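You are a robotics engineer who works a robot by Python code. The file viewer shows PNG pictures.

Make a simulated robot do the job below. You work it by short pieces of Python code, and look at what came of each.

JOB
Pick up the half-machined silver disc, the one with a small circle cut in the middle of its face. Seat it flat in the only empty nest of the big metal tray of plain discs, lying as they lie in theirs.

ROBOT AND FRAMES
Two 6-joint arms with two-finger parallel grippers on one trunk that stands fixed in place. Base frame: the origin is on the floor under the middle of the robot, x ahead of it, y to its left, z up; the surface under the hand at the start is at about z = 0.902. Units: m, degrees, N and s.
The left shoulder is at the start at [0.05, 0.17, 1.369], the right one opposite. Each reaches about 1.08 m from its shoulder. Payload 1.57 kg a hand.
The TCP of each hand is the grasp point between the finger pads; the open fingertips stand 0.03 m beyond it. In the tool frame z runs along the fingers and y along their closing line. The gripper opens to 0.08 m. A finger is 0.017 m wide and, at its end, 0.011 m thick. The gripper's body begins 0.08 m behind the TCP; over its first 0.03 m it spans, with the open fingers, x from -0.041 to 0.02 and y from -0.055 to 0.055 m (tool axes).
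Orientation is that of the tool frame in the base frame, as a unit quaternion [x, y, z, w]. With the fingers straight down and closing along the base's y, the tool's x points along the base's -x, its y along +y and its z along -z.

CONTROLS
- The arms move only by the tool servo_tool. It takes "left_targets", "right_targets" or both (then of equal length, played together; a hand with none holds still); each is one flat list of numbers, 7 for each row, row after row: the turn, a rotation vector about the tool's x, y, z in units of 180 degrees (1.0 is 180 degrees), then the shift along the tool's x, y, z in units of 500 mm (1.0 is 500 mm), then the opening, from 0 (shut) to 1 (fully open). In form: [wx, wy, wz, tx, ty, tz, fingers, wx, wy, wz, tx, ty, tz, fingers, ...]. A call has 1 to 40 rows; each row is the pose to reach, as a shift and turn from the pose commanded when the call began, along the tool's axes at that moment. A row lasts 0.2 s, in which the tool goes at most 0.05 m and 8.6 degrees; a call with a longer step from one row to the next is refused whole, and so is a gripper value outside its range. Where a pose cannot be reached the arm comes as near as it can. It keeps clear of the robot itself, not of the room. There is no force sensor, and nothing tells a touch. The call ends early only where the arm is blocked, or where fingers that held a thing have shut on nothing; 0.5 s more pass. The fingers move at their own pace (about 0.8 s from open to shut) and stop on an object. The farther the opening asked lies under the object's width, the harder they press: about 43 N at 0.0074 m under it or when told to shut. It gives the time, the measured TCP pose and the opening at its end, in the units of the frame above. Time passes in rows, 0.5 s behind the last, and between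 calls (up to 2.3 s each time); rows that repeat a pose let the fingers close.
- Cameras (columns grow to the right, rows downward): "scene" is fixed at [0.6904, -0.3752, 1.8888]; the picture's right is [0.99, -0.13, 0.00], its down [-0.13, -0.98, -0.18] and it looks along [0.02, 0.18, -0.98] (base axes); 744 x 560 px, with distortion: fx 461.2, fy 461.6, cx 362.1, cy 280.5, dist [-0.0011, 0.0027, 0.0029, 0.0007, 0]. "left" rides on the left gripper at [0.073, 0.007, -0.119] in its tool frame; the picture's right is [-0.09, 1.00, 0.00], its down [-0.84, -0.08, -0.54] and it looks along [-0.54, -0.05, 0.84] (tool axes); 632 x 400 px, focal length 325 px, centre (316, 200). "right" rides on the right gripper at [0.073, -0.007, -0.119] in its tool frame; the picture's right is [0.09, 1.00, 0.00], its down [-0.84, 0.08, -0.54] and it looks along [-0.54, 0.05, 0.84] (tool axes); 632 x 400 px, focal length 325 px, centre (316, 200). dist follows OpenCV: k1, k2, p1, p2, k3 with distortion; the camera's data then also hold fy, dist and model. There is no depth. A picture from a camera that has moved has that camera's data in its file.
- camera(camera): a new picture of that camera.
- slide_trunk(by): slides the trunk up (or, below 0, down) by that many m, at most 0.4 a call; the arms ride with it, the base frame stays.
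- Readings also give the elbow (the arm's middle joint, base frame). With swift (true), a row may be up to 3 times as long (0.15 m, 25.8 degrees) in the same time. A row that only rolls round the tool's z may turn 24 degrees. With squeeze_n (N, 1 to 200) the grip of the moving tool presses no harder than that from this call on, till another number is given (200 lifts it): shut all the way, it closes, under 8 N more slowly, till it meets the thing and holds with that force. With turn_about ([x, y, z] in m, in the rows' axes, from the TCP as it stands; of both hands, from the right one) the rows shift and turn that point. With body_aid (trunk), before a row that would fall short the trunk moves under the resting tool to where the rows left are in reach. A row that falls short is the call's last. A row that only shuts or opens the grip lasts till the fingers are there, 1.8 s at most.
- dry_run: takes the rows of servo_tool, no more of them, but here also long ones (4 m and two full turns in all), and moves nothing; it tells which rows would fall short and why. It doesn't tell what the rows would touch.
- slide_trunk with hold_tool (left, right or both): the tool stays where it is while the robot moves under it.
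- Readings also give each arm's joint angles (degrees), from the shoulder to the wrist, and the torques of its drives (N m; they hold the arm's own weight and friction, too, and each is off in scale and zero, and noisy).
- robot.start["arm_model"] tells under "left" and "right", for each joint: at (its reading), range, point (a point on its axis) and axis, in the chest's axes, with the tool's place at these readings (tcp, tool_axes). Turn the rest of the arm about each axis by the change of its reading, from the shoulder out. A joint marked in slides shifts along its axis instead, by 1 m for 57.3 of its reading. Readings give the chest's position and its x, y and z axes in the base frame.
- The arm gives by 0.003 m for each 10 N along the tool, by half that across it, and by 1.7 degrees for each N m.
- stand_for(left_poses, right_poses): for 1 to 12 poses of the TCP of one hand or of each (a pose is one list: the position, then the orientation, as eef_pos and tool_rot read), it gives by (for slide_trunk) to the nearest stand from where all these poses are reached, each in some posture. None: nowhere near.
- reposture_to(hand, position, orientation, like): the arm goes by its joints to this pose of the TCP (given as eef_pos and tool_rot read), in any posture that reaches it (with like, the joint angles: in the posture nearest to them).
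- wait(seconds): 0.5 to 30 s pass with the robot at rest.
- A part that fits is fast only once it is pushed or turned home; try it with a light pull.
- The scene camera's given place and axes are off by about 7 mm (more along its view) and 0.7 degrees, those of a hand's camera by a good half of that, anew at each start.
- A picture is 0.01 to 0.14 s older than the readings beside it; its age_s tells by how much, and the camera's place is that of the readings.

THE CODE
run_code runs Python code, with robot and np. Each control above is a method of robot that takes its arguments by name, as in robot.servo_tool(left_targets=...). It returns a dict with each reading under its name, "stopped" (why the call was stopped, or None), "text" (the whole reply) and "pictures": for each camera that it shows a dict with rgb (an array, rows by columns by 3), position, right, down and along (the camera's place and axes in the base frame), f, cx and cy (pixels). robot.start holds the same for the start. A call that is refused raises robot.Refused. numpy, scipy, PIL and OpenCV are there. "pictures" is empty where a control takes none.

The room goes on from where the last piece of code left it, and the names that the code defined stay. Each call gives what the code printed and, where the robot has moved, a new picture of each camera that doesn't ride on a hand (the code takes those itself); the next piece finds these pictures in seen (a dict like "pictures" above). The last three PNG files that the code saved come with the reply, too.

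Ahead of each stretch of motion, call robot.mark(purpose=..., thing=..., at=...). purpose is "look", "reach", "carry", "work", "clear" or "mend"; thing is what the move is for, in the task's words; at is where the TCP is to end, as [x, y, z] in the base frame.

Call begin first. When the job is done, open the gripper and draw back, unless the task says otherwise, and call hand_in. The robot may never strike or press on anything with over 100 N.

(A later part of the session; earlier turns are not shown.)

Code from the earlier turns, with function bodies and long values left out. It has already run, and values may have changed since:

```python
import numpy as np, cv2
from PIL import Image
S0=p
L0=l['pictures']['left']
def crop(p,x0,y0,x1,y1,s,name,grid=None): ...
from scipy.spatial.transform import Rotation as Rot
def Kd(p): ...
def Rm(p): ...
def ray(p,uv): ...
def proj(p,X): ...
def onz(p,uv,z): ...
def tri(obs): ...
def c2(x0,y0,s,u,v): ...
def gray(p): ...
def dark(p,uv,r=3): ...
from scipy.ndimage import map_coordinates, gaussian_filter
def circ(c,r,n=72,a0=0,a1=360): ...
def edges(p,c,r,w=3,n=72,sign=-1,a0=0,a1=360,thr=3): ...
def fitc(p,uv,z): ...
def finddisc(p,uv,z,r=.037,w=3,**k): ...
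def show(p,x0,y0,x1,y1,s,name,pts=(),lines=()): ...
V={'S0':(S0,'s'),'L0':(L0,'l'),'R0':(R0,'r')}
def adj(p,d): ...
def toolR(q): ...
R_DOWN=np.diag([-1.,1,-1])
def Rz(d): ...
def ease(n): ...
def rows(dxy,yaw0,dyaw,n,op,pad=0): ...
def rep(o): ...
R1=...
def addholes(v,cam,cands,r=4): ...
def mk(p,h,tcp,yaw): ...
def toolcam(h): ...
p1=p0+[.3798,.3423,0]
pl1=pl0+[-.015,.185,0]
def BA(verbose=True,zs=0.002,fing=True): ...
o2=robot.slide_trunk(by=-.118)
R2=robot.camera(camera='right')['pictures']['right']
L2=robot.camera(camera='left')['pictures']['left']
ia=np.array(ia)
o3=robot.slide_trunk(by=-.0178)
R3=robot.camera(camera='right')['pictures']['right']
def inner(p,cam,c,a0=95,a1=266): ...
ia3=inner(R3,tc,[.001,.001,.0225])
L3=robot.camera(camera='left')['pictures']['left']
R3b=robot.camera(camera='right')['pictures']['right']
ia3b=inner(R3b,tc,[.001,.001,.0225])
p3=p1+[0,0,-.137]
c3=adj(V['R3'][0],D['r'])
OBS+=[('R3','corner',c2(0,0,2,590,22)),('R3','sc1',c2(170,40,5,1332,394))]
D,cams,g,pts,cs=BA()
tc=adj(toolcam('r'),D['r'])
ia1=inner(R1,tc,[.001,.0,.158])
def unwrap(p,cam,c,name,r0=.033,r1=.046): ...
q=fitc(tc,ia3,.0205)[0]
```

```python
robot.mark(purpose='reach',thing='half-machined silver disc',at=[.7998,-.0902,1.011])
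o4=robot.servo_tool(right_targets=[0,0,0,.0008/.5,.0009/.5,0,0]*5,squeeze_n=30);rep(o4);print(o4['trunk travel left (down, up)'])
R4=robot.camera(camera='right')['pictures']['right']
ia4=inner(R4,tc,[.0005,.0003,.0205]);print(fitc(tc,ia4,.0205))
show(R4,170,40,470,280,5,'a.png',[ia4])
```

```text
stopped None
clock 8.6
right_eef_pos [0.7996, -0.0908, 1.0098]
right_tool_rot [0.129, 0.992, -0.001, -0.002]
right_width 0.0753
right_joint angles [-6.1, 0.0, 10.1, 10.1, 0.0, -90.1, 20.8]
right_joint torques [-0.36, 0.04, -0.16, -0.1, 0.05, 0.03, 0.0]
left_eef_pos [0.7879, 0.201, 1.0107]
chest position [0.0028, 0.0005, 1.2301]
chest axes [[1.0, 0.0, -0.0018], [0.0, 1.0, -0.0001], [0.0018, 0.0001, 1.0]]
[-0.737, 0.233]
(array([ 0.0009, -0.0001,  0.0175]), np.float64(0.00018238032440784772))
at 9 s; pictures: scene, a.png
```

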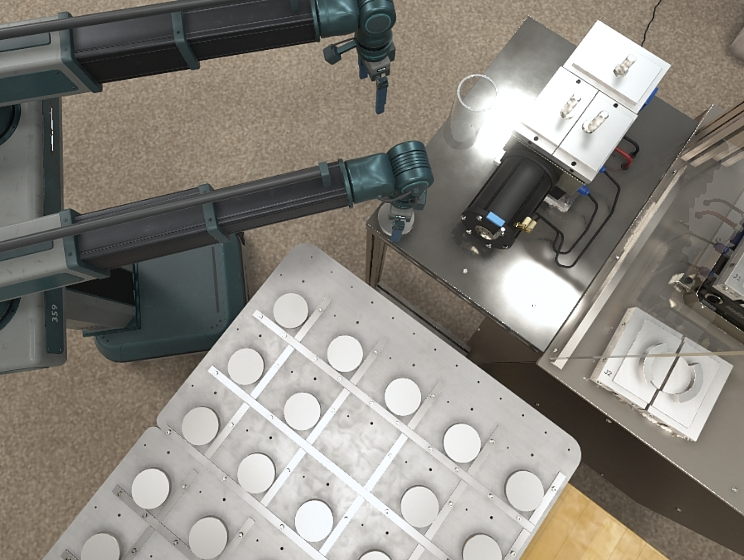

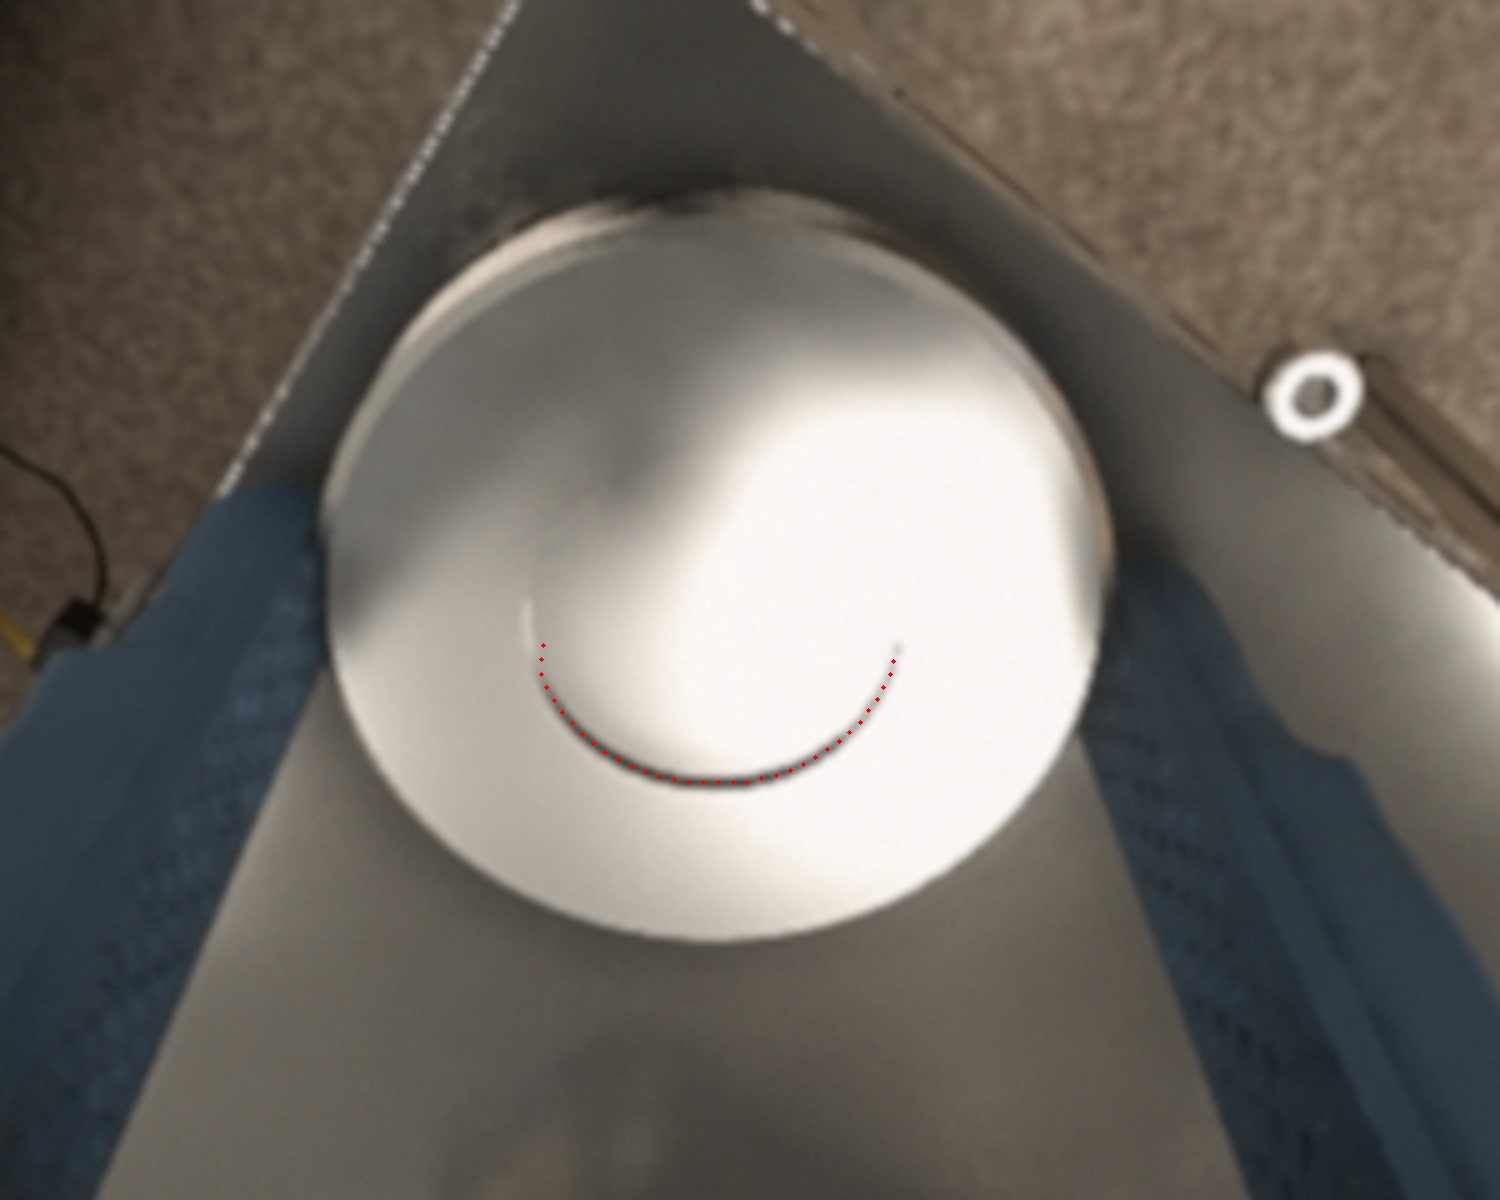

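```python
Ss=[robot.camera(camera='scene')['pictures']['scene']['rgb'].astype(float) for _ in range(4)]
SA=dict(S0);SA['rgb']=np.mean(Ss,0).round().astype(np.uint8)
ks=[k for k in cs if k!='D'];A=np.array([[1,*k] for k in ks]);co=np.linalg.lstsq(A,np.array([cs[k] for k in ks]),rcond=None)[0];seat=np.array([1,1,2])@co;print(co,seat)
eu=co[2]/np.linalg.norm(co[2]);ev=np.array([eu[1],-eu[0]]);print(eu,ev)
def rect(p,cam,c,z,half=.075,res=.0003):
    t=np.arange(-half,half,res);U,W=np.meshgrid(t,t)
    X=np.dstack([c[0]+U*eu[0]+W*ev[0],c[1]+U*eu[1]+W*ev[1],0*U+z])
    uv=proj(cam,X.reshape(-1,3)).reshape(*U.shape,2).astype(np.float32)
    return cv2.remap(p['rgb'],uv[...,0].copy(),uv[...,1].copy(),cv2.INTER_CUBIC)
tiles=[]
for k in [(0,1),(0,2),(0,3),(1,1),(1,2),(1,3),(2,1),(2,2),(1,0)]:
    c=cs.get(k,seat);im=rect(SA,cams['S0'],c,g[0]+.002,.069)
    im=np.clip((im.astype(float)-120)*1.9,0,255).astype(np.uint8)
    cv2.circle(im,(230,230),127,(255,0,0),1,cv2.LINE_AA);cv2.putText(im,str(k),(5,20),0,.6,(255,0,0),2);tiles.append(im)
Image.fromarray(np.vstack([np.hstack(tiles[i:i+3]) for i in(0,3,6)])).save('a.png')
```

```text
[[ 0.5516 -0.239 ]
 [-0.1055 -0.1049]
 [ 0.1056 -0.1063]] [ 0.6573 -0.5565]
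[ 0.7047 -0.7095] [-0.7095 -0.7047]
at 9 s; pictures: a.png
```

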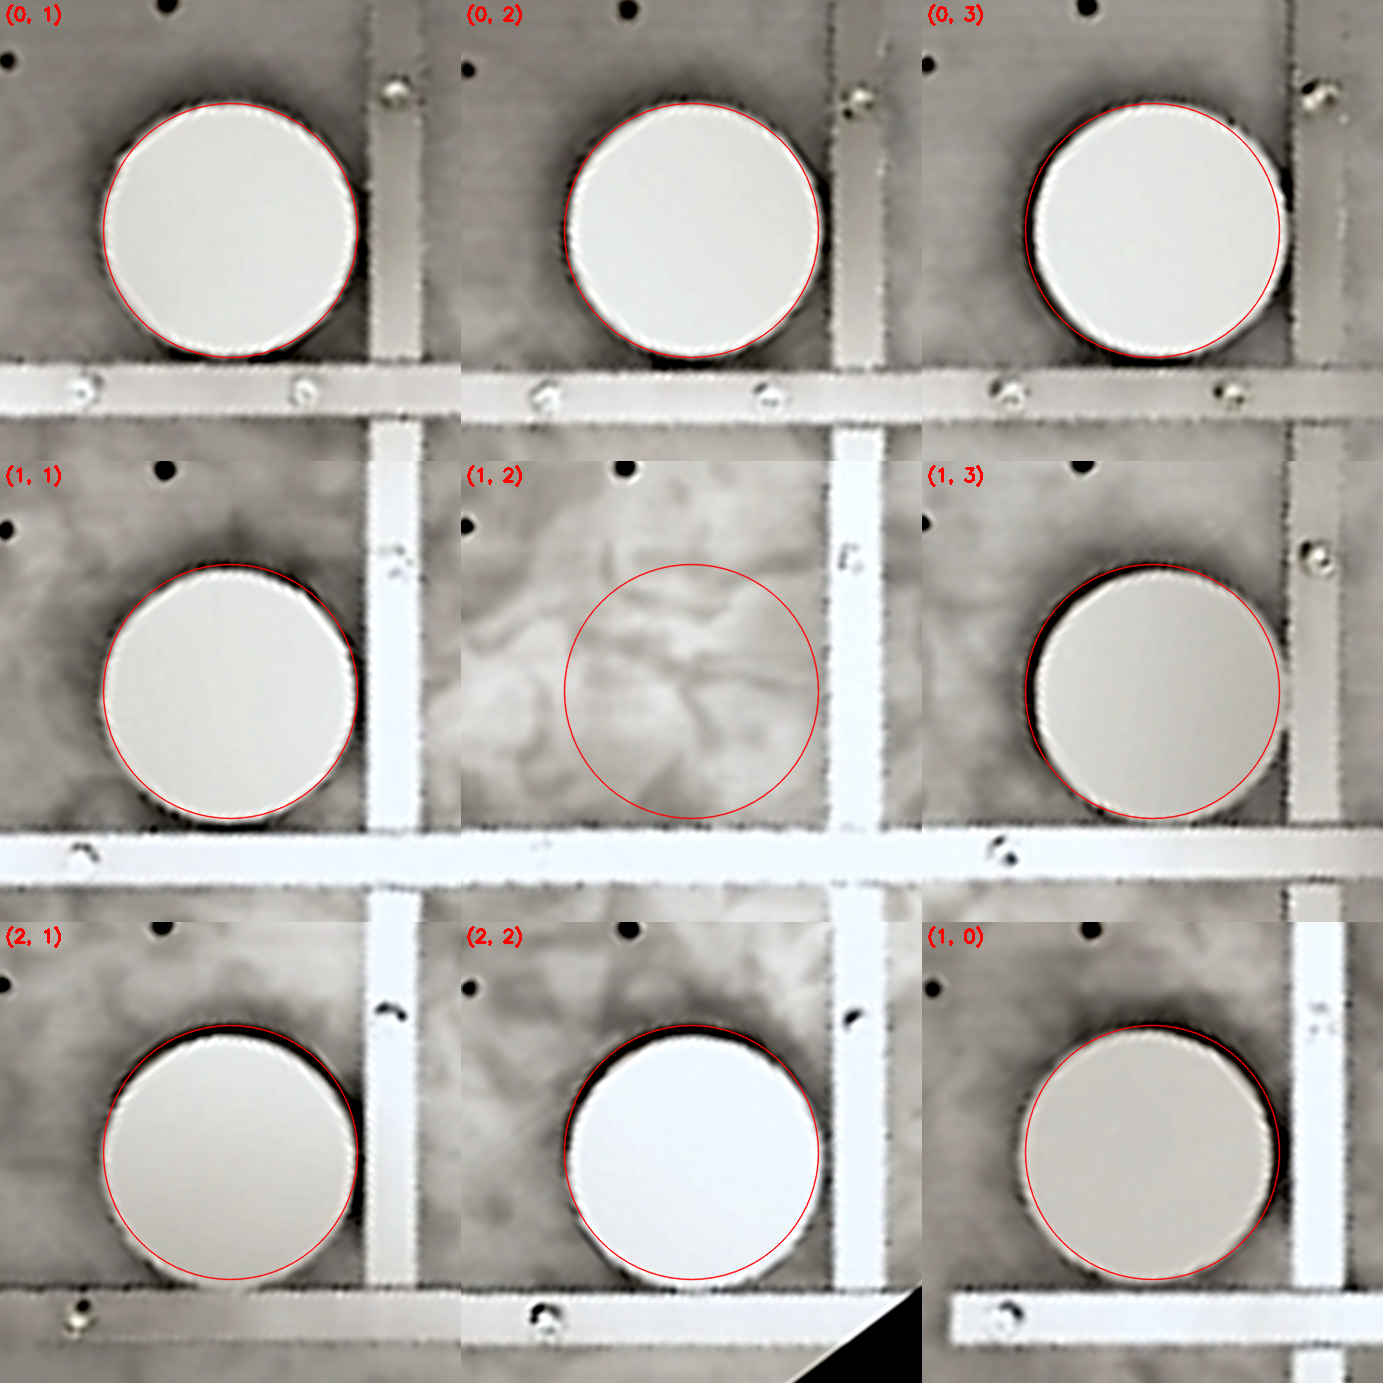

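```python
robot.mark(purpose='carry',thing='half-machined silver disc to the empty nest of the tray',at=[.658,-.5565,.934])
o5=robot.slide_trunk(by=.035);rep(o5);print(o5['trunk travel left (down, up)'])
R5=robot.camera(camera='right')['pictures']['right']
ia5=inner(R5,tc,[.001,0,.0205],110,250);q5=fitc(tc,ia5,.0205);print(q5)
p5=np.array([.8005,-.0905,1.046]);tgt=seat+[.001,0]
rr=rows(tgt-p5[:2],-14.8,14.8,17,0)
d=robot.dry_run(right_targets=rr);print(d['text'])
if d['text'].startswith('every') and o5['right_width']>.07 and abs(q5[0][0]-.001)<.0015:
    o6=robot.servo_tool(right_targets=rr);rep(o6);print(o6['trunk travel left (down, up)'])
    R6=robot.camera(camera='right')['pictures']['right'];crop(R6,0,0,632,400,2,'r.png')
else: crop(R5,0,0,632,400,2,'r.png')
```

```text
stopped None
clock 9.7
right_eef_pos [0.7998, -0.0905, 1.0439]
right_tool_rot [0.128, 0.992, -0.001, -0.002]
right_width 0.0753
right_joint angles [-6.1, 0.0, 10.1, 10.1, 0.0, -90.2, 20.8]
right_joint torques [-0.4, 0.07, -0.4, -0.37, -0.04, 0.01, 0.03]
left_eef_pos [0.7879, 0.2011, 1.045]
chest position [0.0025, 0.0004, 1.2657]
chest axes [[1.0, 0.0, -0.002], [0.0, 1.0, -0.0002], [0.002, 0.0002, 1.0]]
[-0.772, 0.198]
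(array([ 0.0011, -0.0001,  0.0177]), np.float64(5.2240958087054396e-05))
every row is in reach
stopped stopped in row 16 (right hand): the held thing left the tool; the commanded pose is now the measured one
clock 13.6
right_eef_pos [0.6596, -0.5514, 1.0457]
right_tool_rot [0.001, 1.0, -0.001, -0.003]
right_width 0.0476
right_joint angles [32.0, 0.0, 9.1, 9.1, -0.1, -90.2, -32.0]
right_joint torques [0.63, 0.02, 0.32, 0.23, 0.02, -0.1, 0.04]
left_eef_pos [0.7869, 0.1991, 1.0443]
chest position [0.0028, -0.0002, 1.2666]
chest axes [[1.0, -0.0001, -0.0016], [0.0001, 1.0, 0.0005], [0.0016, -0.0005, 1.0]]
[-0.772, 0.198]
at 14 s; pictures: scene, r.png
```

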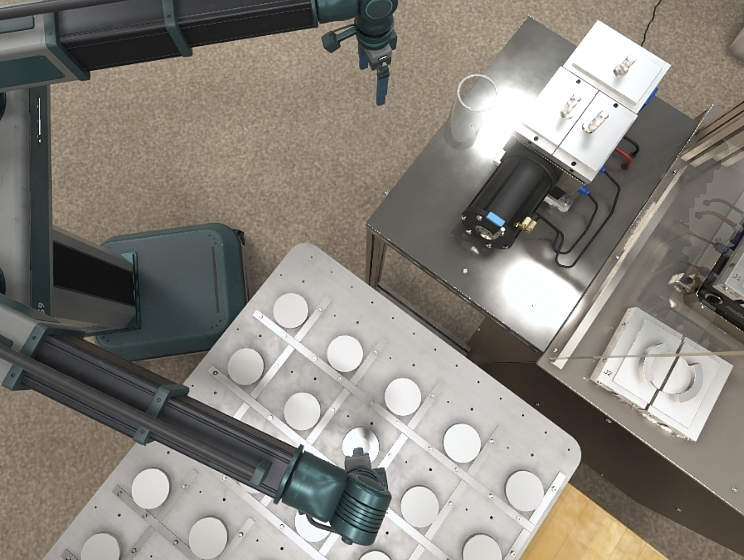

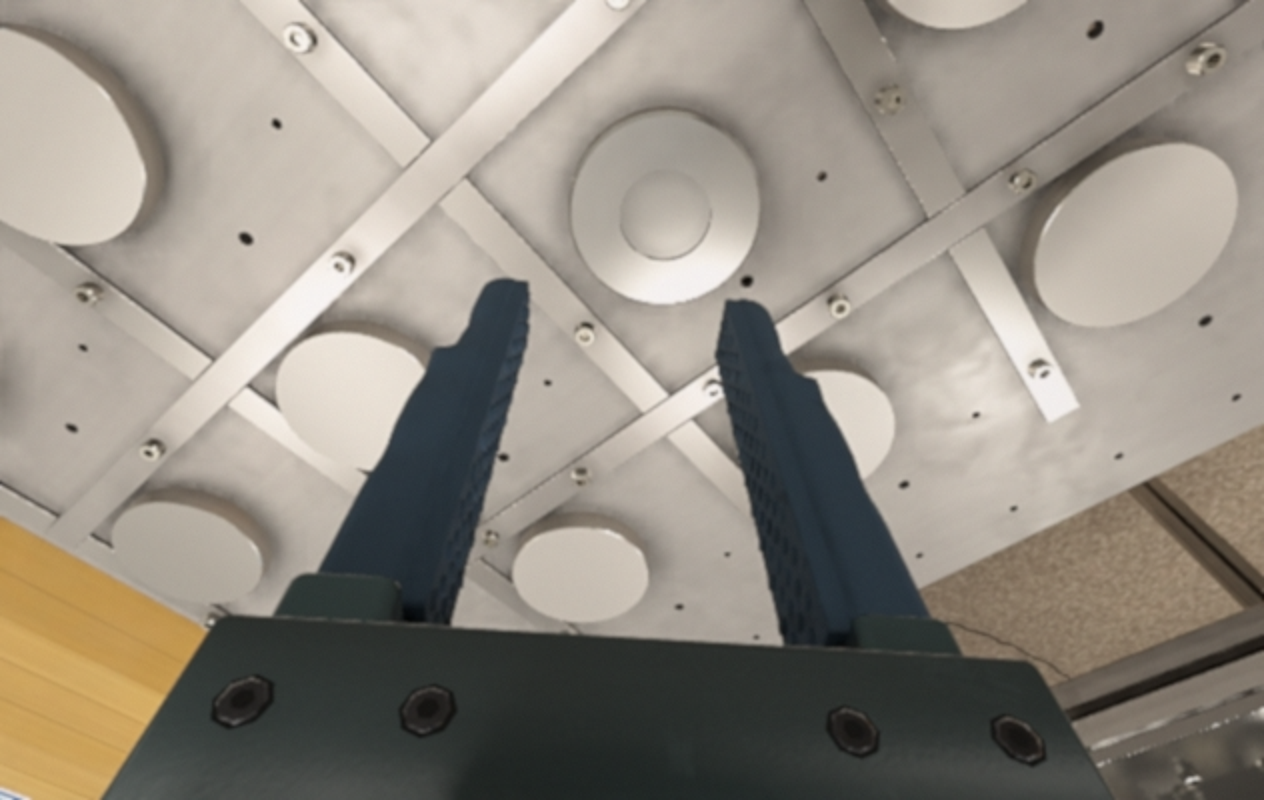

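```python
R6=robot.camera(camera='right')['pictures']['right'];S6=robot.camera(camera='scene')['pictures']['scene']
print(R6['position'],o6['text'])
p6=np.array([.660,-.5515,1.046]);V['R6']=(mk(R6,'r',p6,0),'r');print(R6['position']-V['R6'][0]['position'],np.degrees(Rot.from_matrix(Rm(R6)@Rm(V['R6'][0]).T).as_rotvec()))
c6=adj(V['R6'][0],D['r'])
addholes('R6',c6,[(277,123),(246,239),(83,348),(71,428),(822,176),(746,281),(548,383),(1095,29),(1205,321),(976,415),(904,485),(727,554),(679,607),(1237,397),(1119,456),(1014,508),(919,555)],r=5)
D,cams,g,pts,cs=BA()
tc=adj(toolcam('r'),D['r'])
cS=dict(cams['S0']);cS['rgb']=S6['rgb']
for k in [(0,1),(0,2),(0,3),(1,1),(1,3)]:
    print(k,finddisc(cS,proj(cS,[*cs[k],g[3]])[0],g[3],r=.038)[0][:2]-cs[k])
c=onz(cams['R6'],c2(0,0,2,666,215),g[0]+.0127)[0]
ia6=inner(R6,cams['R6'],c,-80,81);q6=fitc(cams['R6'],ia6,g[0]+.0122);print(q6)
D6=np.array([*q6[0][:2],g[0]+.0127])
show(R6,200,10,420,210,6,'a.png',[ia6],[proj(cams['R6'],circ(D6,.0367)),proj(cams['R6'],circ(D6-[0,0,.0127],.0381)),proj(cams['R6'],circ([*seat,g[0]],.0381))])
crop(R5,170,40,470,280,4,'b.png');crop(S6,300,380,440,520,7,'c.png')
```

```text
[ 0.5862 -0.5577  1.1658] clock: 13.6
left_eef_pos: [0.7869, 0.1991, 1.0443]
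left_tool_rot: [-0.13, 0.992, -0.001, 0.0]
left_width: 0.08
left_joint angles: [2.4, 0.0, 8.6, 10.7, 0.1, -90.0, 12.5]
left_joint torques: [-0.1, -0.2, -0.01, 0.03, -0.01, -0.02, 0.0]
left_elbow: [0.6854, 0.1966, 1.2689]
right_eef_pos: [0.6596, -0.5514, 1.0457]
right_tool_rot: [0.001, 1.0, -0.001, -0.003]
right_width: 0.0476
right_joint angles: [32.0, 0.0, 9.1, 9.1, -0.1, -90.2, -32.0]
right_joint torques: [0.63, 0.02, 0.32, 0.23, 0.02, -0.1, 0.04]
right_elbow: [0.5736, -0.4963, 1.2665]
right joints allow a turn about the tool's z of: [200.0, -140.0]
trunk travel left (down, up): [-0.772, 0.198]
chest position: [0.0028, -0.0002, 1.2666]
chest axes: [[1.0, -0.0001, -0.0016], [0.0001, 1.0, 0.0005], [0.0016, -0.0005, 1.0]]
stopped in row 16 (right hand): the held thing left the tool; the commanded pose is now the measured one
[-0.0008  0.0008  0.0008] [ 0.1906  0.2816 -0.0962]
hn92 [ 0.002  -0.0015  0.    ]
h17 [ 0.0017 -0.0015 -0.0002]
Traceback (most recent call last):
  File "code19", line 6, in <module>
    addholes('R6',c6,[(277,123),(246,239),(83,348),(71,428),(822,176),(746,281),(548,383),(1095,29),(1205,321),(976,415),(904,485),(727,554),(679,607),(1237,397),(1119,456),(1014,508),(919,555)],r=5)
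    ~~~~~~~~^^^^^^^^^^^^^^^^^^^^^^^^^^^^^^^^^^^^^^^^^^^^^^^^^^^^^^^^^^^^^^^^^^^^^^^^^^^^^^^^^^^^^^^^^^^^^^^^^^^^^^^^^^^^^^^^^^^^^^^^^^^^^^^^^^^^^^^^^^^^^^^^^^^^^^^^^^^^^^^^^^^^^^^^^^^^^^^^^^^^^^^^^^^
  File "code9", line 11, in addholes
    us=dark(S0,proj(cams['S0'],X)[0]);k=f'hn{len(OBS)}';OBS.extend([(v,k,uv),('S0',k,us)]);print(k,X-onz(cams['S0'],us,g[0])[0])
  File "code4", line 8, in dark
    w=g[y0:y1,x0:x1];Y,X=np.mgrid[y0:y1,x0:x1]
                         ~~~~~~~~^^^^^^^^^^^^^
ValueError: negative dimensions are not allowed
at 15 s; pictures: none, as the robot has not moved
```

```python
addholes('R6',c6,[(822,176),(746,281),(548,383),(1095,29),(1205,321),(976,415),(904,485),(727,554),(679,607),(1237,397),(1119,456),(1014,508),(919,555)],r=5)
D,cams,g,pts,cs=BA()
tc=adj(toolcam('r'),D['r'])
cS=dict(cams['S0']);cS['rgb']=S6['rgb']
for k in [(0,1),(0,2),(0,3),(1,1),(1,3)]:
    print(k,finddisc(cS,proj(cS,[*cs[k],g[3]])[0],g[3],r=.038)[0][:2]-cs[k])
c=onz(cams['R6'],c2(0,0,2,666,215),g[0]+.0127)[0]
ia6=inner(R6,cams['R6'],c,-80,81);q6=fitc(cams['R6'],ia6,g[0]+.0122);print(q6)
D6=np.array([*q6[0][:2],g[0]+.0127])
ks=[k for k in cs if k!='D'];A=np.array([[1,*k] for k in ks]);co=np.linalg.lstsq(A,np.array([cs[k] for k in ks]),rcond=None)[0];seat=np.array([1,1,2])@co;print(seat)
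def tcp_of(cam):
    T=Rm(cam)@Rm(tc).T;return cam['position']-T@tc['position'],np.degrees(Rot.from_matrix(T@R_DOWN.T).as_rotvec())
for v in('R3','R6'):print(v,tcp_of(cams[v]))
show(R6,200,10,420,210,6,'a.png',[ia6],[proj(cams['R6'],circ(D6,.0367)),proj(cams['R6'],circ(D6-[0,0,.0127],.0381)),proj(cams['R6'],circ([*seat,g[0]],.0381))])
crop(R5,170,40,470,280,5,'b.png');crop(S6,300,380,440,520,7,'c.png')
```

```text
h1 [ 0.001  -0.0019 -0.    ]
h0 [ 0.0009 -0.0017 -0.    ]
hn97 [ 0.0028 -0.0014  0.    ]
h2 [ 0.0009 -0.0024  0.    ]
h12 [ 0.     -0.0031  0.0001]
hn66 [ 0.0004 -0.0024  0.    ]
h13 [-0.0001 -0.002   0.    ]
hn69 [-0.0017  0.0001 -0.    ]
hn104 [ 0.001  -0.0005  0.    ]
he3 [-0.0005 -0.0032  0.0001]
he4 [-0.0004 -0.0028  0.0001]
he5 [-0.0003 -0.0022  0.0001]
he6 [-0.0006 -0.002   0.    ]
cost 67.26612346254916 999 max 3.9308895986414427
s [ 0.0005 -0.0015 -0.0094  0.0001  0.0002  0.0094] [0.0025 0.0022 0.0016 0.0022 0.0024 0.0015]
l [-0.0008 -0.0018 -0.0045  0.0022  0.0005 -0.0103] [0.0013 0.0012 0.0016 0.003  0.0028 0.0028]
r [ 0.0002  0.0015  0.0016  0.0012  0.012  -0.0008] [0.0003 0.0006 0.001  0.0015 0.0015 0.0016]
{'L0': array([ 0.0001, -0.0002, -0.    ,  0.0004,  0.0006, -0.0009]), 'R0': array([-0.0003,  0.0006,  0.0001, -0.0003, -0.0003, -0.0008]), 'R1': array([ 0.0005,  0.0004, -0.0003, -0.0004,  0.0012, -0.0004]), 'L1': array([-0.0002,  0.0001, -0.0001, -0.    , -0.0005, -0.0003]), 'R2': array([-0.0002, -0.0002,  0.0006, -0.    ,  0.0005, -0.0001]), 'R3': array([-0.0002,  0.0001, -0.0001,  0.0004, -0.0001, -0.0002]), 'R6': array([ 0.0004, -0.0006, -0.0003,  0.0004, -0.0001,  0.0026])}
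g [ 0.8989 -0.0001 -0.0003  0.9109  0.038   0.9902  0.037 ] [0.001  0.0009 0.0009 0.0011 0.0001 0.0017 0.0003]
{'corner': array([ 0.736 , -0.0872,  0.9801]), 'sc1': array([ 0.7887, -0.0304,  0.9825]), 'sc2': array([ 0.9214, -0.2181,  0.9825])}
{'D': array([ 0.7998, -0.0897]), (1, 0): array([ 0.4452, -0.3436]), (1, 1): array([ 0.5525, -0.4503]), (0, 1): array([ 0.6558, -0.3462]), (2, 1): array([ 0.4464, -0.5572]), (2, 2): array([ 0.5517, -0.6614]), (0, 0): array([ 0.5524, -0.2393]), (0, 2): array([ 0.7634, -0.4506]), (0, 3): array([ 0.8688, -0.5579]), (0, 4): array([ 0.9764, -0.6647]), (1, 3): array([ 0.7636, -0.6648])}
tips [[ 0.0081 -0.0402  0.03  ]
 [-0.0077 -0.04    0.03  ]
 [ 0.0079  0.04    0.03  ]
 [-0.0084  0.0402  0.03  ]]
(0, 1) [ 0.0001 -0.0001]
(0, 2) [-0.     -0.0001]
(0, 3) [-0.0001 -0.    ]
(1, 1) [-0. -0.]
(1, 3) [-0.     -0.0001]
(array([ 0.6628, -0.5358,  0.0176]), np.float64(0.00013312256030352217))
[ 0.6577 -0.5571]
R3 (array([ 0.8006, -0.0907,  1.0111]), array([ -0.0107,   0.0232, -14.7905]))
R6 (array([ 0.6592, -0.5512,  1.0459]), array([ 0.0751,  0.0282, -0.1262]))
at 15 s; pictures: a.png, b.png, c.png
```

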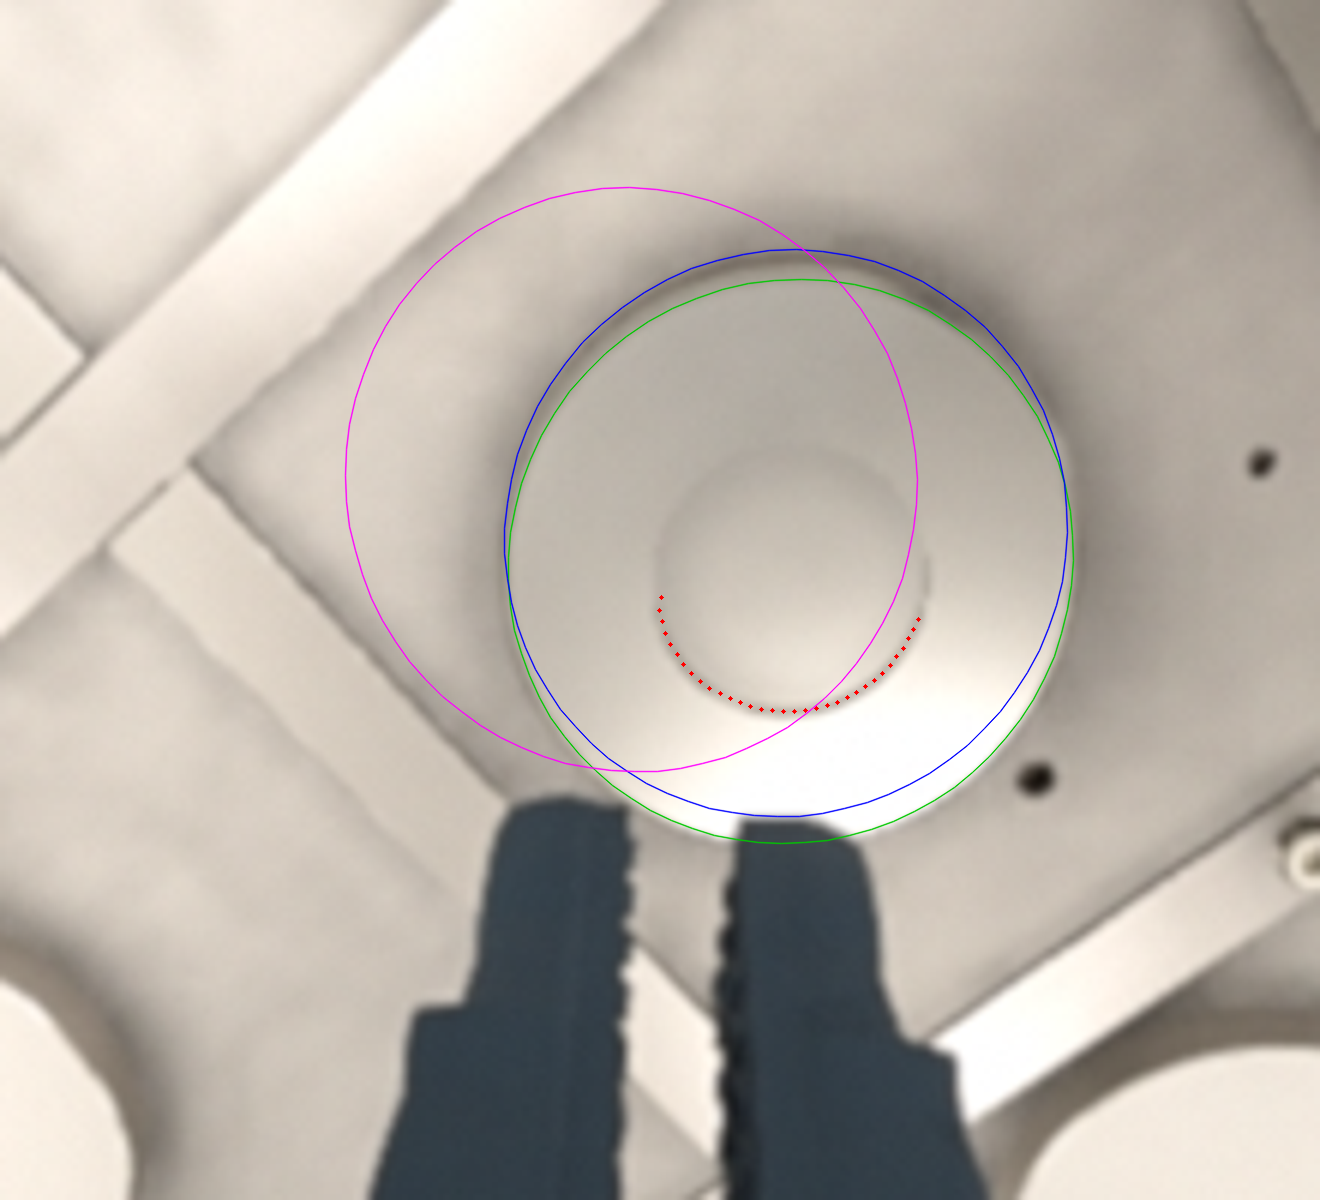

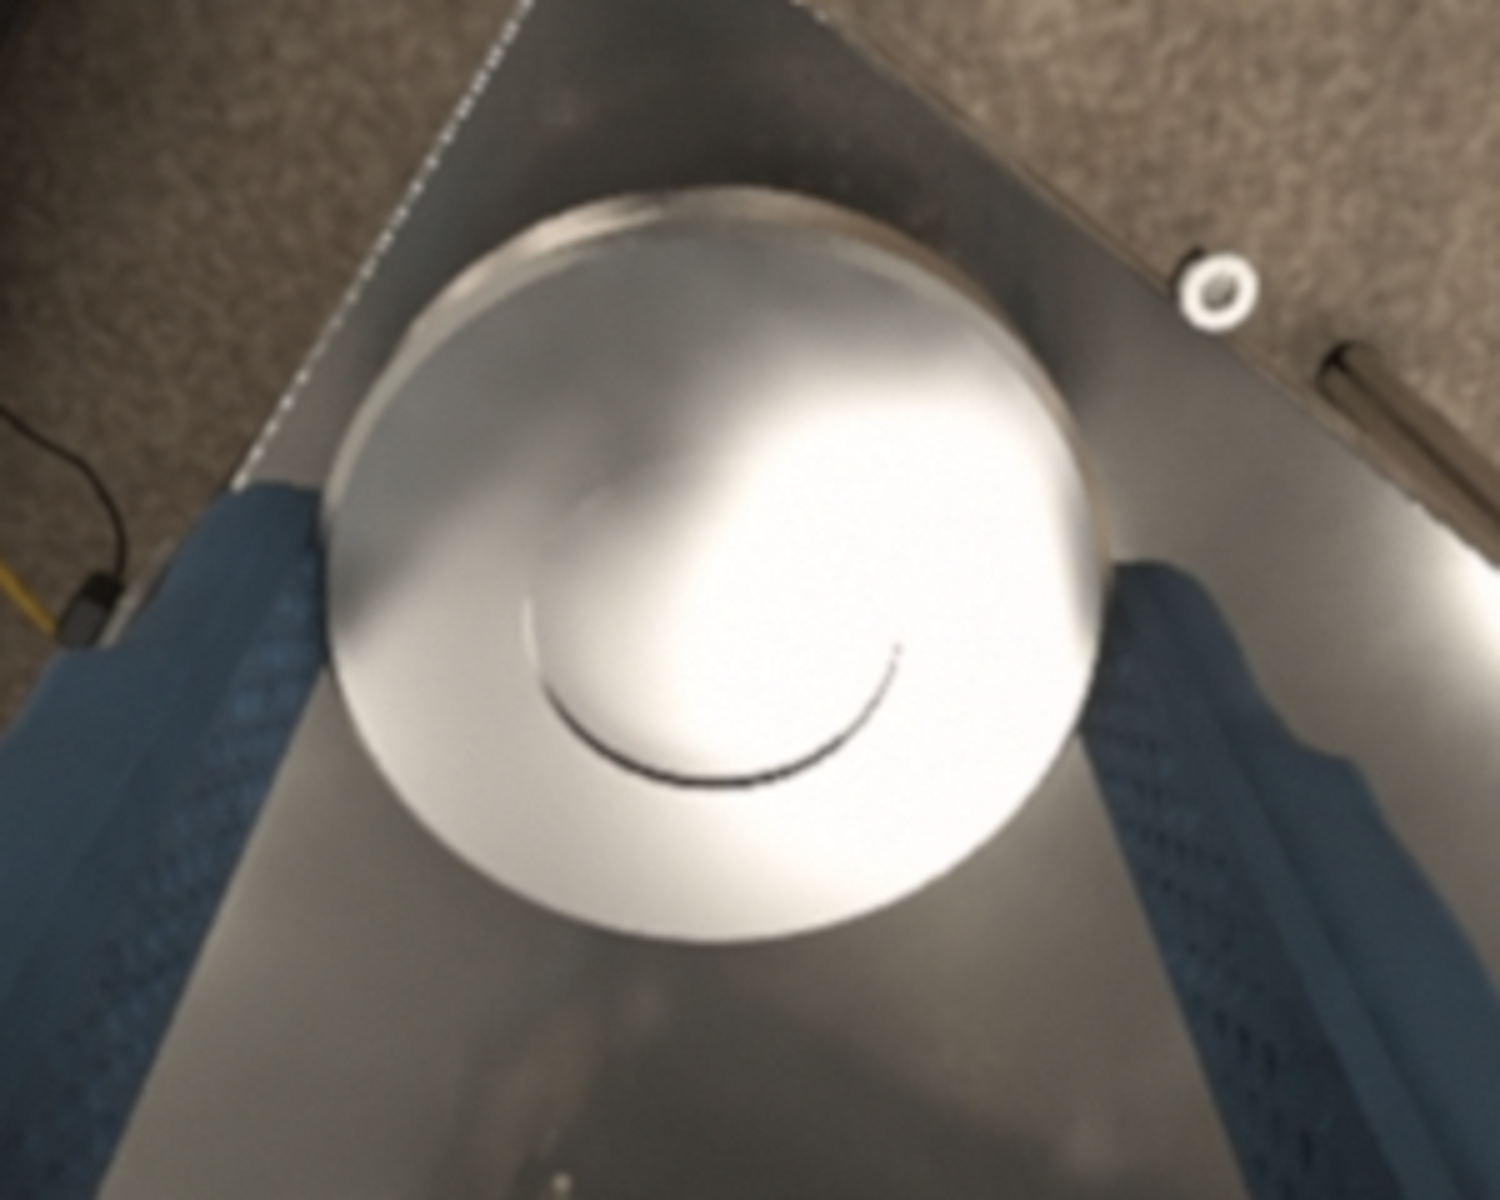

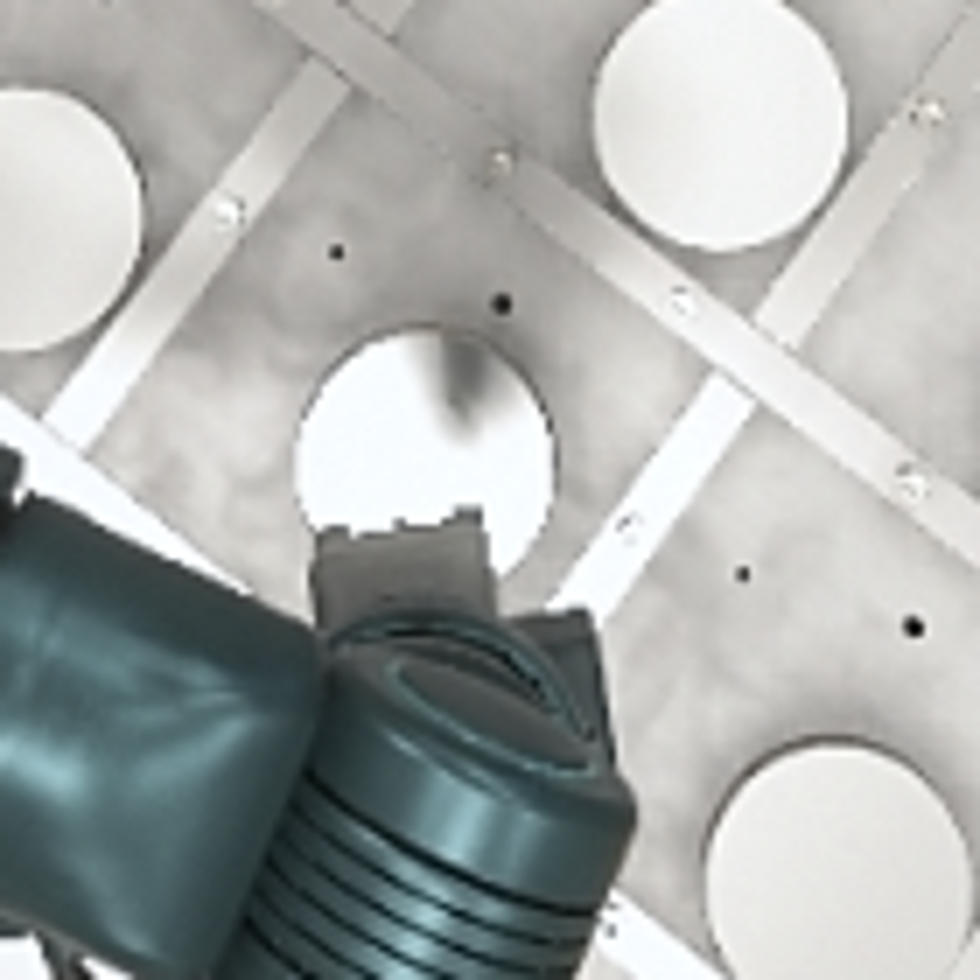

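```python
robot.mark(purpose='mend',thing='half-machined silver disc, to grip it again after it slipped',at=[.663,-.5356,.933])
o7=robot.servo_tool(right_targets=rows([.0036,.0157],0,0,4,1),squeeze_n=200);rep(o7)
R7=robot.camera(camera='right')['pictures']['right']
zt=1.046-(g[0]+.0122)
ia7=inner(R7,tc,[0,0,zt],105,256);q7=fitc(tc,ia7,zt);print(q7)
if abs(q7[0][0])<.002 and abs(q7[0][1])<.0012:
    o8=robot.slide_trunk(by=-.094);rep(o8);print(o8['trunk travel left (down, up)'])
    R8=robot.camera(camera='right')['pictures']['right']
    ia8=inner(R8,tc,[0,0,zt-.094],105,256);q8=fitc(tc,ia8,zt-.094);print(q8)
    show(R8,170,20,470,260,5,'a.png',[ia8]);crop(R8,0,0,632,400,2,'r.png')
else: show(R7,170,20,470,260,5,'a.png',[ia7])
```

```text
stopped None
clock 16.9
right_eef_pos [0.6629, -0.5352, 1.045]
right_tool_rot [-0.001, 1.0, 0.002, 0.0]
right_width 0.0803
right_joint angles [30.9, 0.0, 8.9, 8.9, 0.2, -90.0, -30.8]
right_joint torques [-0.58, 0.03, -0.28, -0.27, -0.01, -0.03, 0.05]
left_eef_pos [0.7869, 0.1991, 1.0444]
chest position [0.0028, -0.0003, 1.2666]
chest axes [[1.0, 0.0, -0.0016], [0.0, 1.0, 0.0005], [0.0016, -0.0005, 1.0]]
(array([ 0.0002, -0.0006,  0.0176]), np.float64(4.443920155556266e-05))
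stopped None
clock 18.5
right_eef_pos [0.6644, -0.5353, 0.9506]
right_tool_rot [-0.001, 1.0, 0.001, 0.0]
right_width 0.0803
right_joint angles [30.8, 0.0, 8.9, 8.9, 0.1, -90.0, -30.8]
right_joint torques [-0.01, 0.03, -0.12, 0.28, -0.01, -0.03, 0.01]
left_eef_pos [0.7867, 0.1993, 0.9511]
chest position [0.0004, -0.0004, 1.1731]
chest axes [[1.0, 0.0, -0.0015], [0.0, 1.0, 0.0005], [0.0015, -0.0005, 1.0]]
[-0.678, 0.292]
(array([ 0.0001, -0.0006,  0.0179]), np.float64(3.35788117795025e-05))
at 19 s; pictures: scene, a.png, r.png
```

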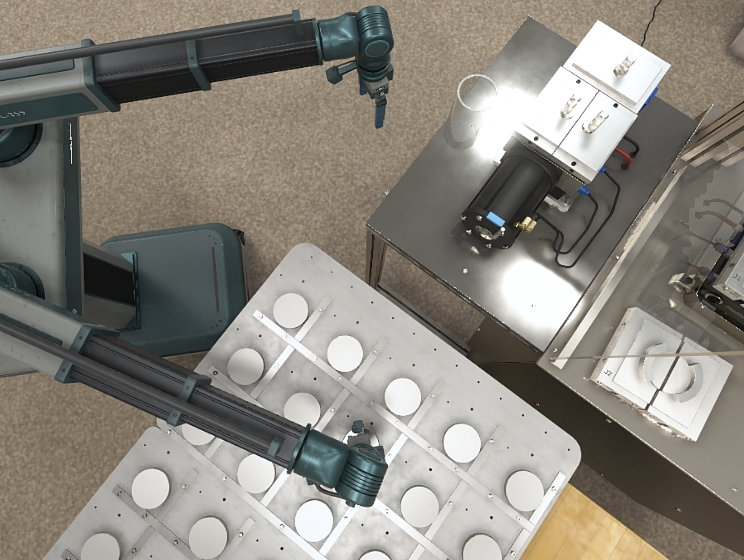

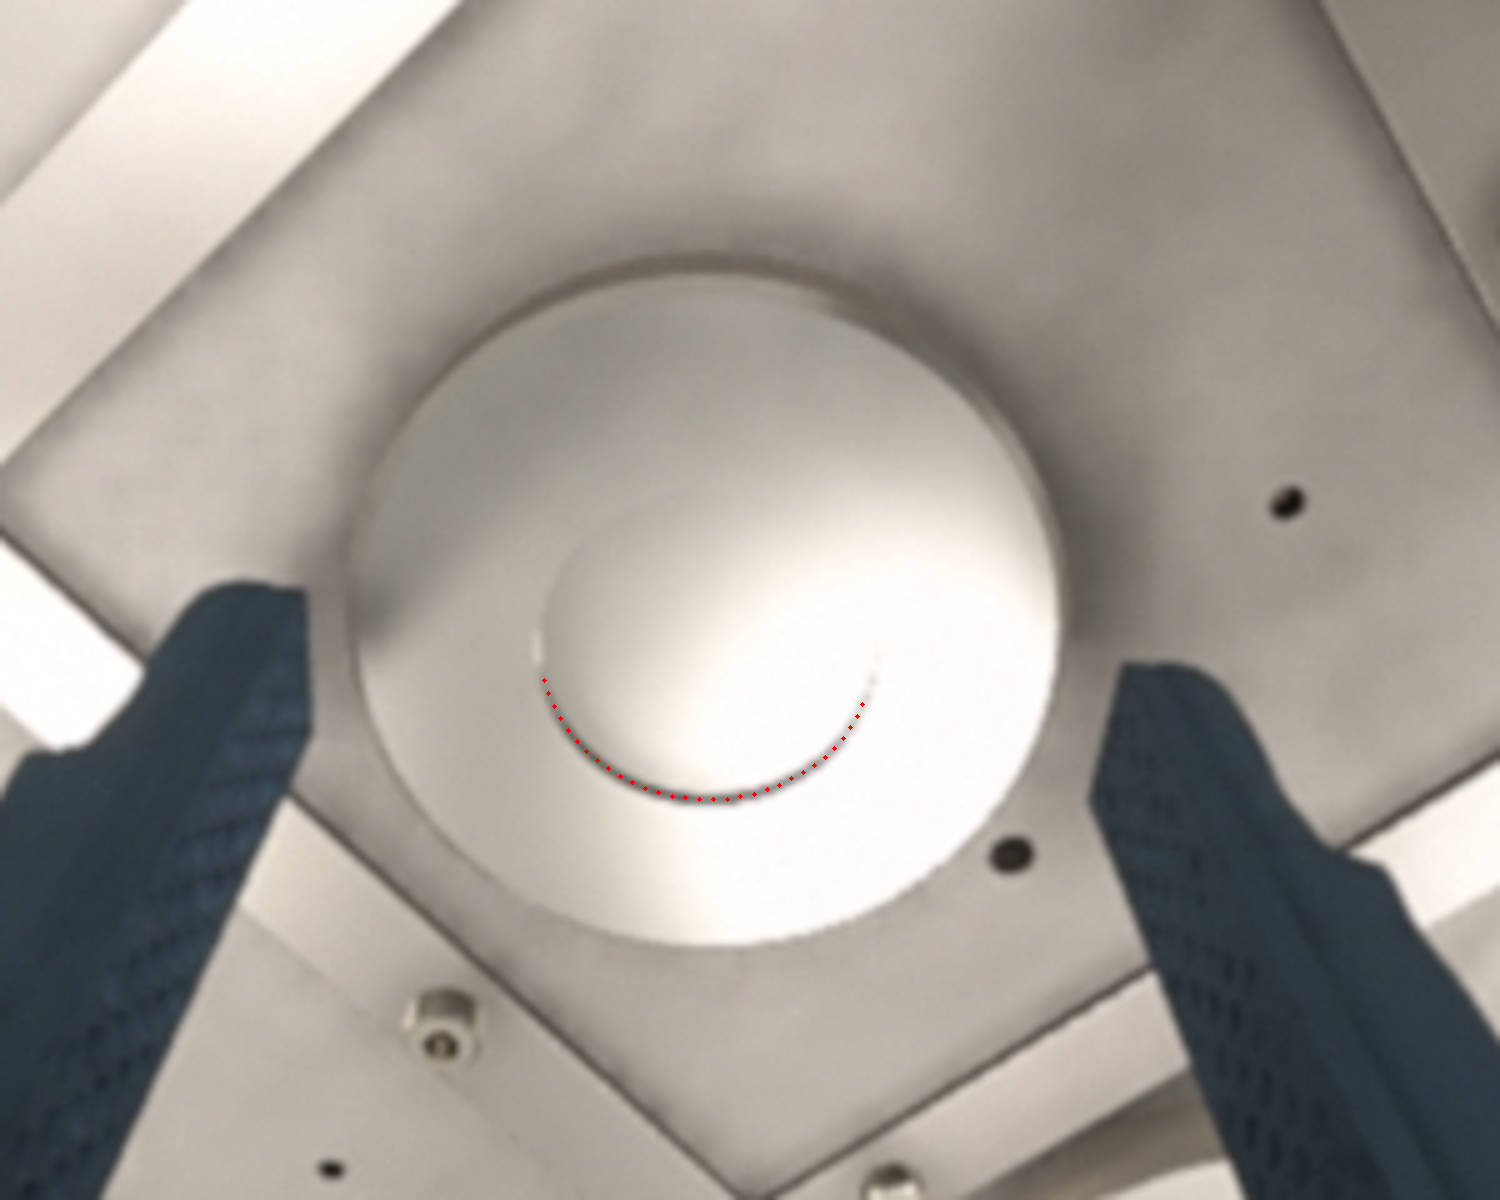

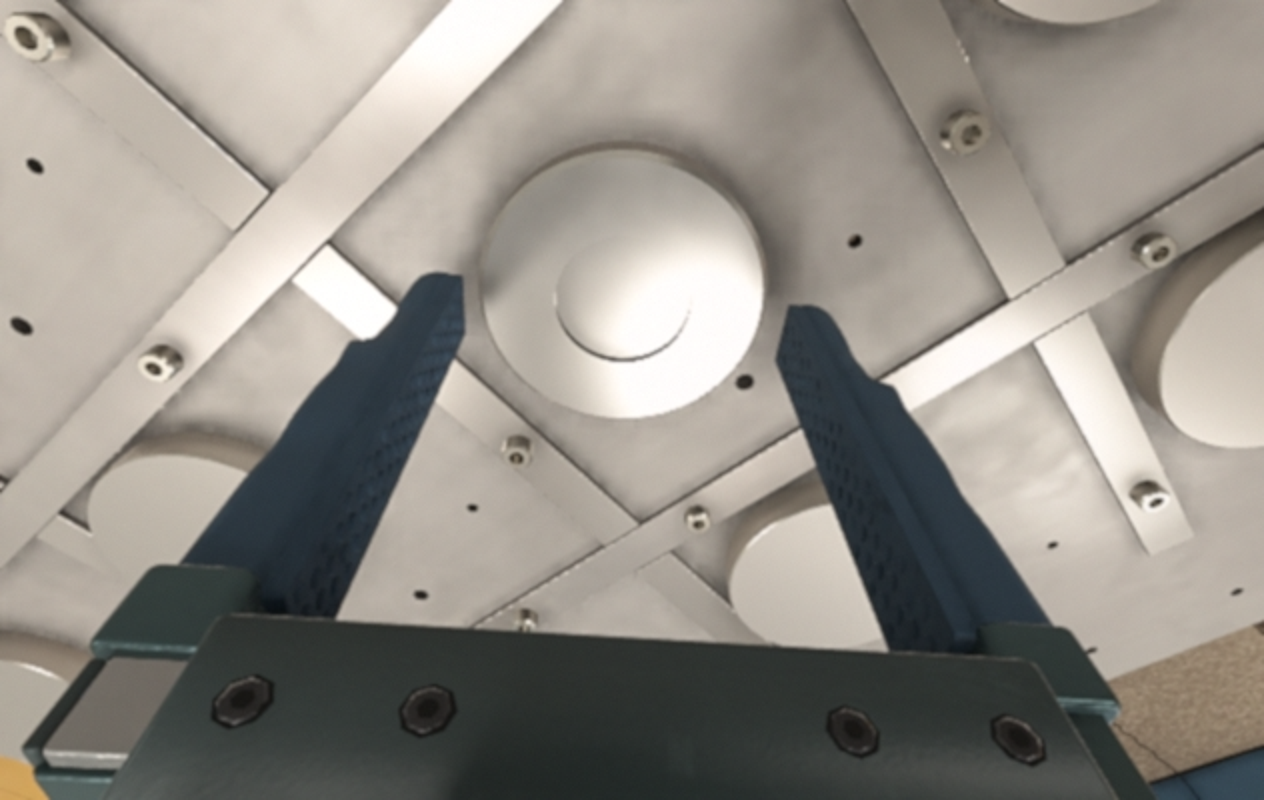

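```python
o9=robot.slide_trunk(by=-.018);rep(o9);print(o9['trunk travel left (down, up)'])
R9=robot.camera(camera='right')['pictures']['right']
ia9=inner(R9,tc,[0.001,-.0005,.0205],110,251)
np.set_printoptions(precision=5)
print(fitc(tc,ia9,.0205),fitc(tc,ia3,.0205),fitc(tc,ia8,.039),fitc(tc,ia,.039))
show(R9,170,40,470,280,5,'a.png',[ia9])
```

```text
stopped None
clock 19.4
right_eef_pos [0.663, -0.5342, 0.9331]
right_tool_rot [-0.001, 1.0, 0.002, 0.0]
right_width 0.0803
right_joint angles [30.8, 0.0, 8.9, 8.9, 0.2, -90.0, -30.8]
right_joint torques [0.24, 0.06, -0.13, -0.19, 0.03, -0.01, -0.01]
left_eef_pos [0.7874, 0.1981, 0.9334]
chest position [0.0008, -0.0004, 1.1547]
chest axes [[1.0, 0.0, -0.0015], [0.0, 1.0, 0.0005], [0.0015, -0.0005, 1.0]]
[-0.66, 0.31]
(array([ 0.0012 , -0.00095,  0.01758]), np.float64(4.9736874767666425e-05)) (array([0.00181, 0.00102, 0.01765]), np.float64(4.2615818480270556e-05)) (array([ 0.00094, -0.00072,  0.01766]), np.float64(3.3173250559522575e-05)) (array([0.00165, 0.00089, 0.01774]), np.float64(4.9994044684585536e-05))
at 19 s; pictures: scene, a.png
```

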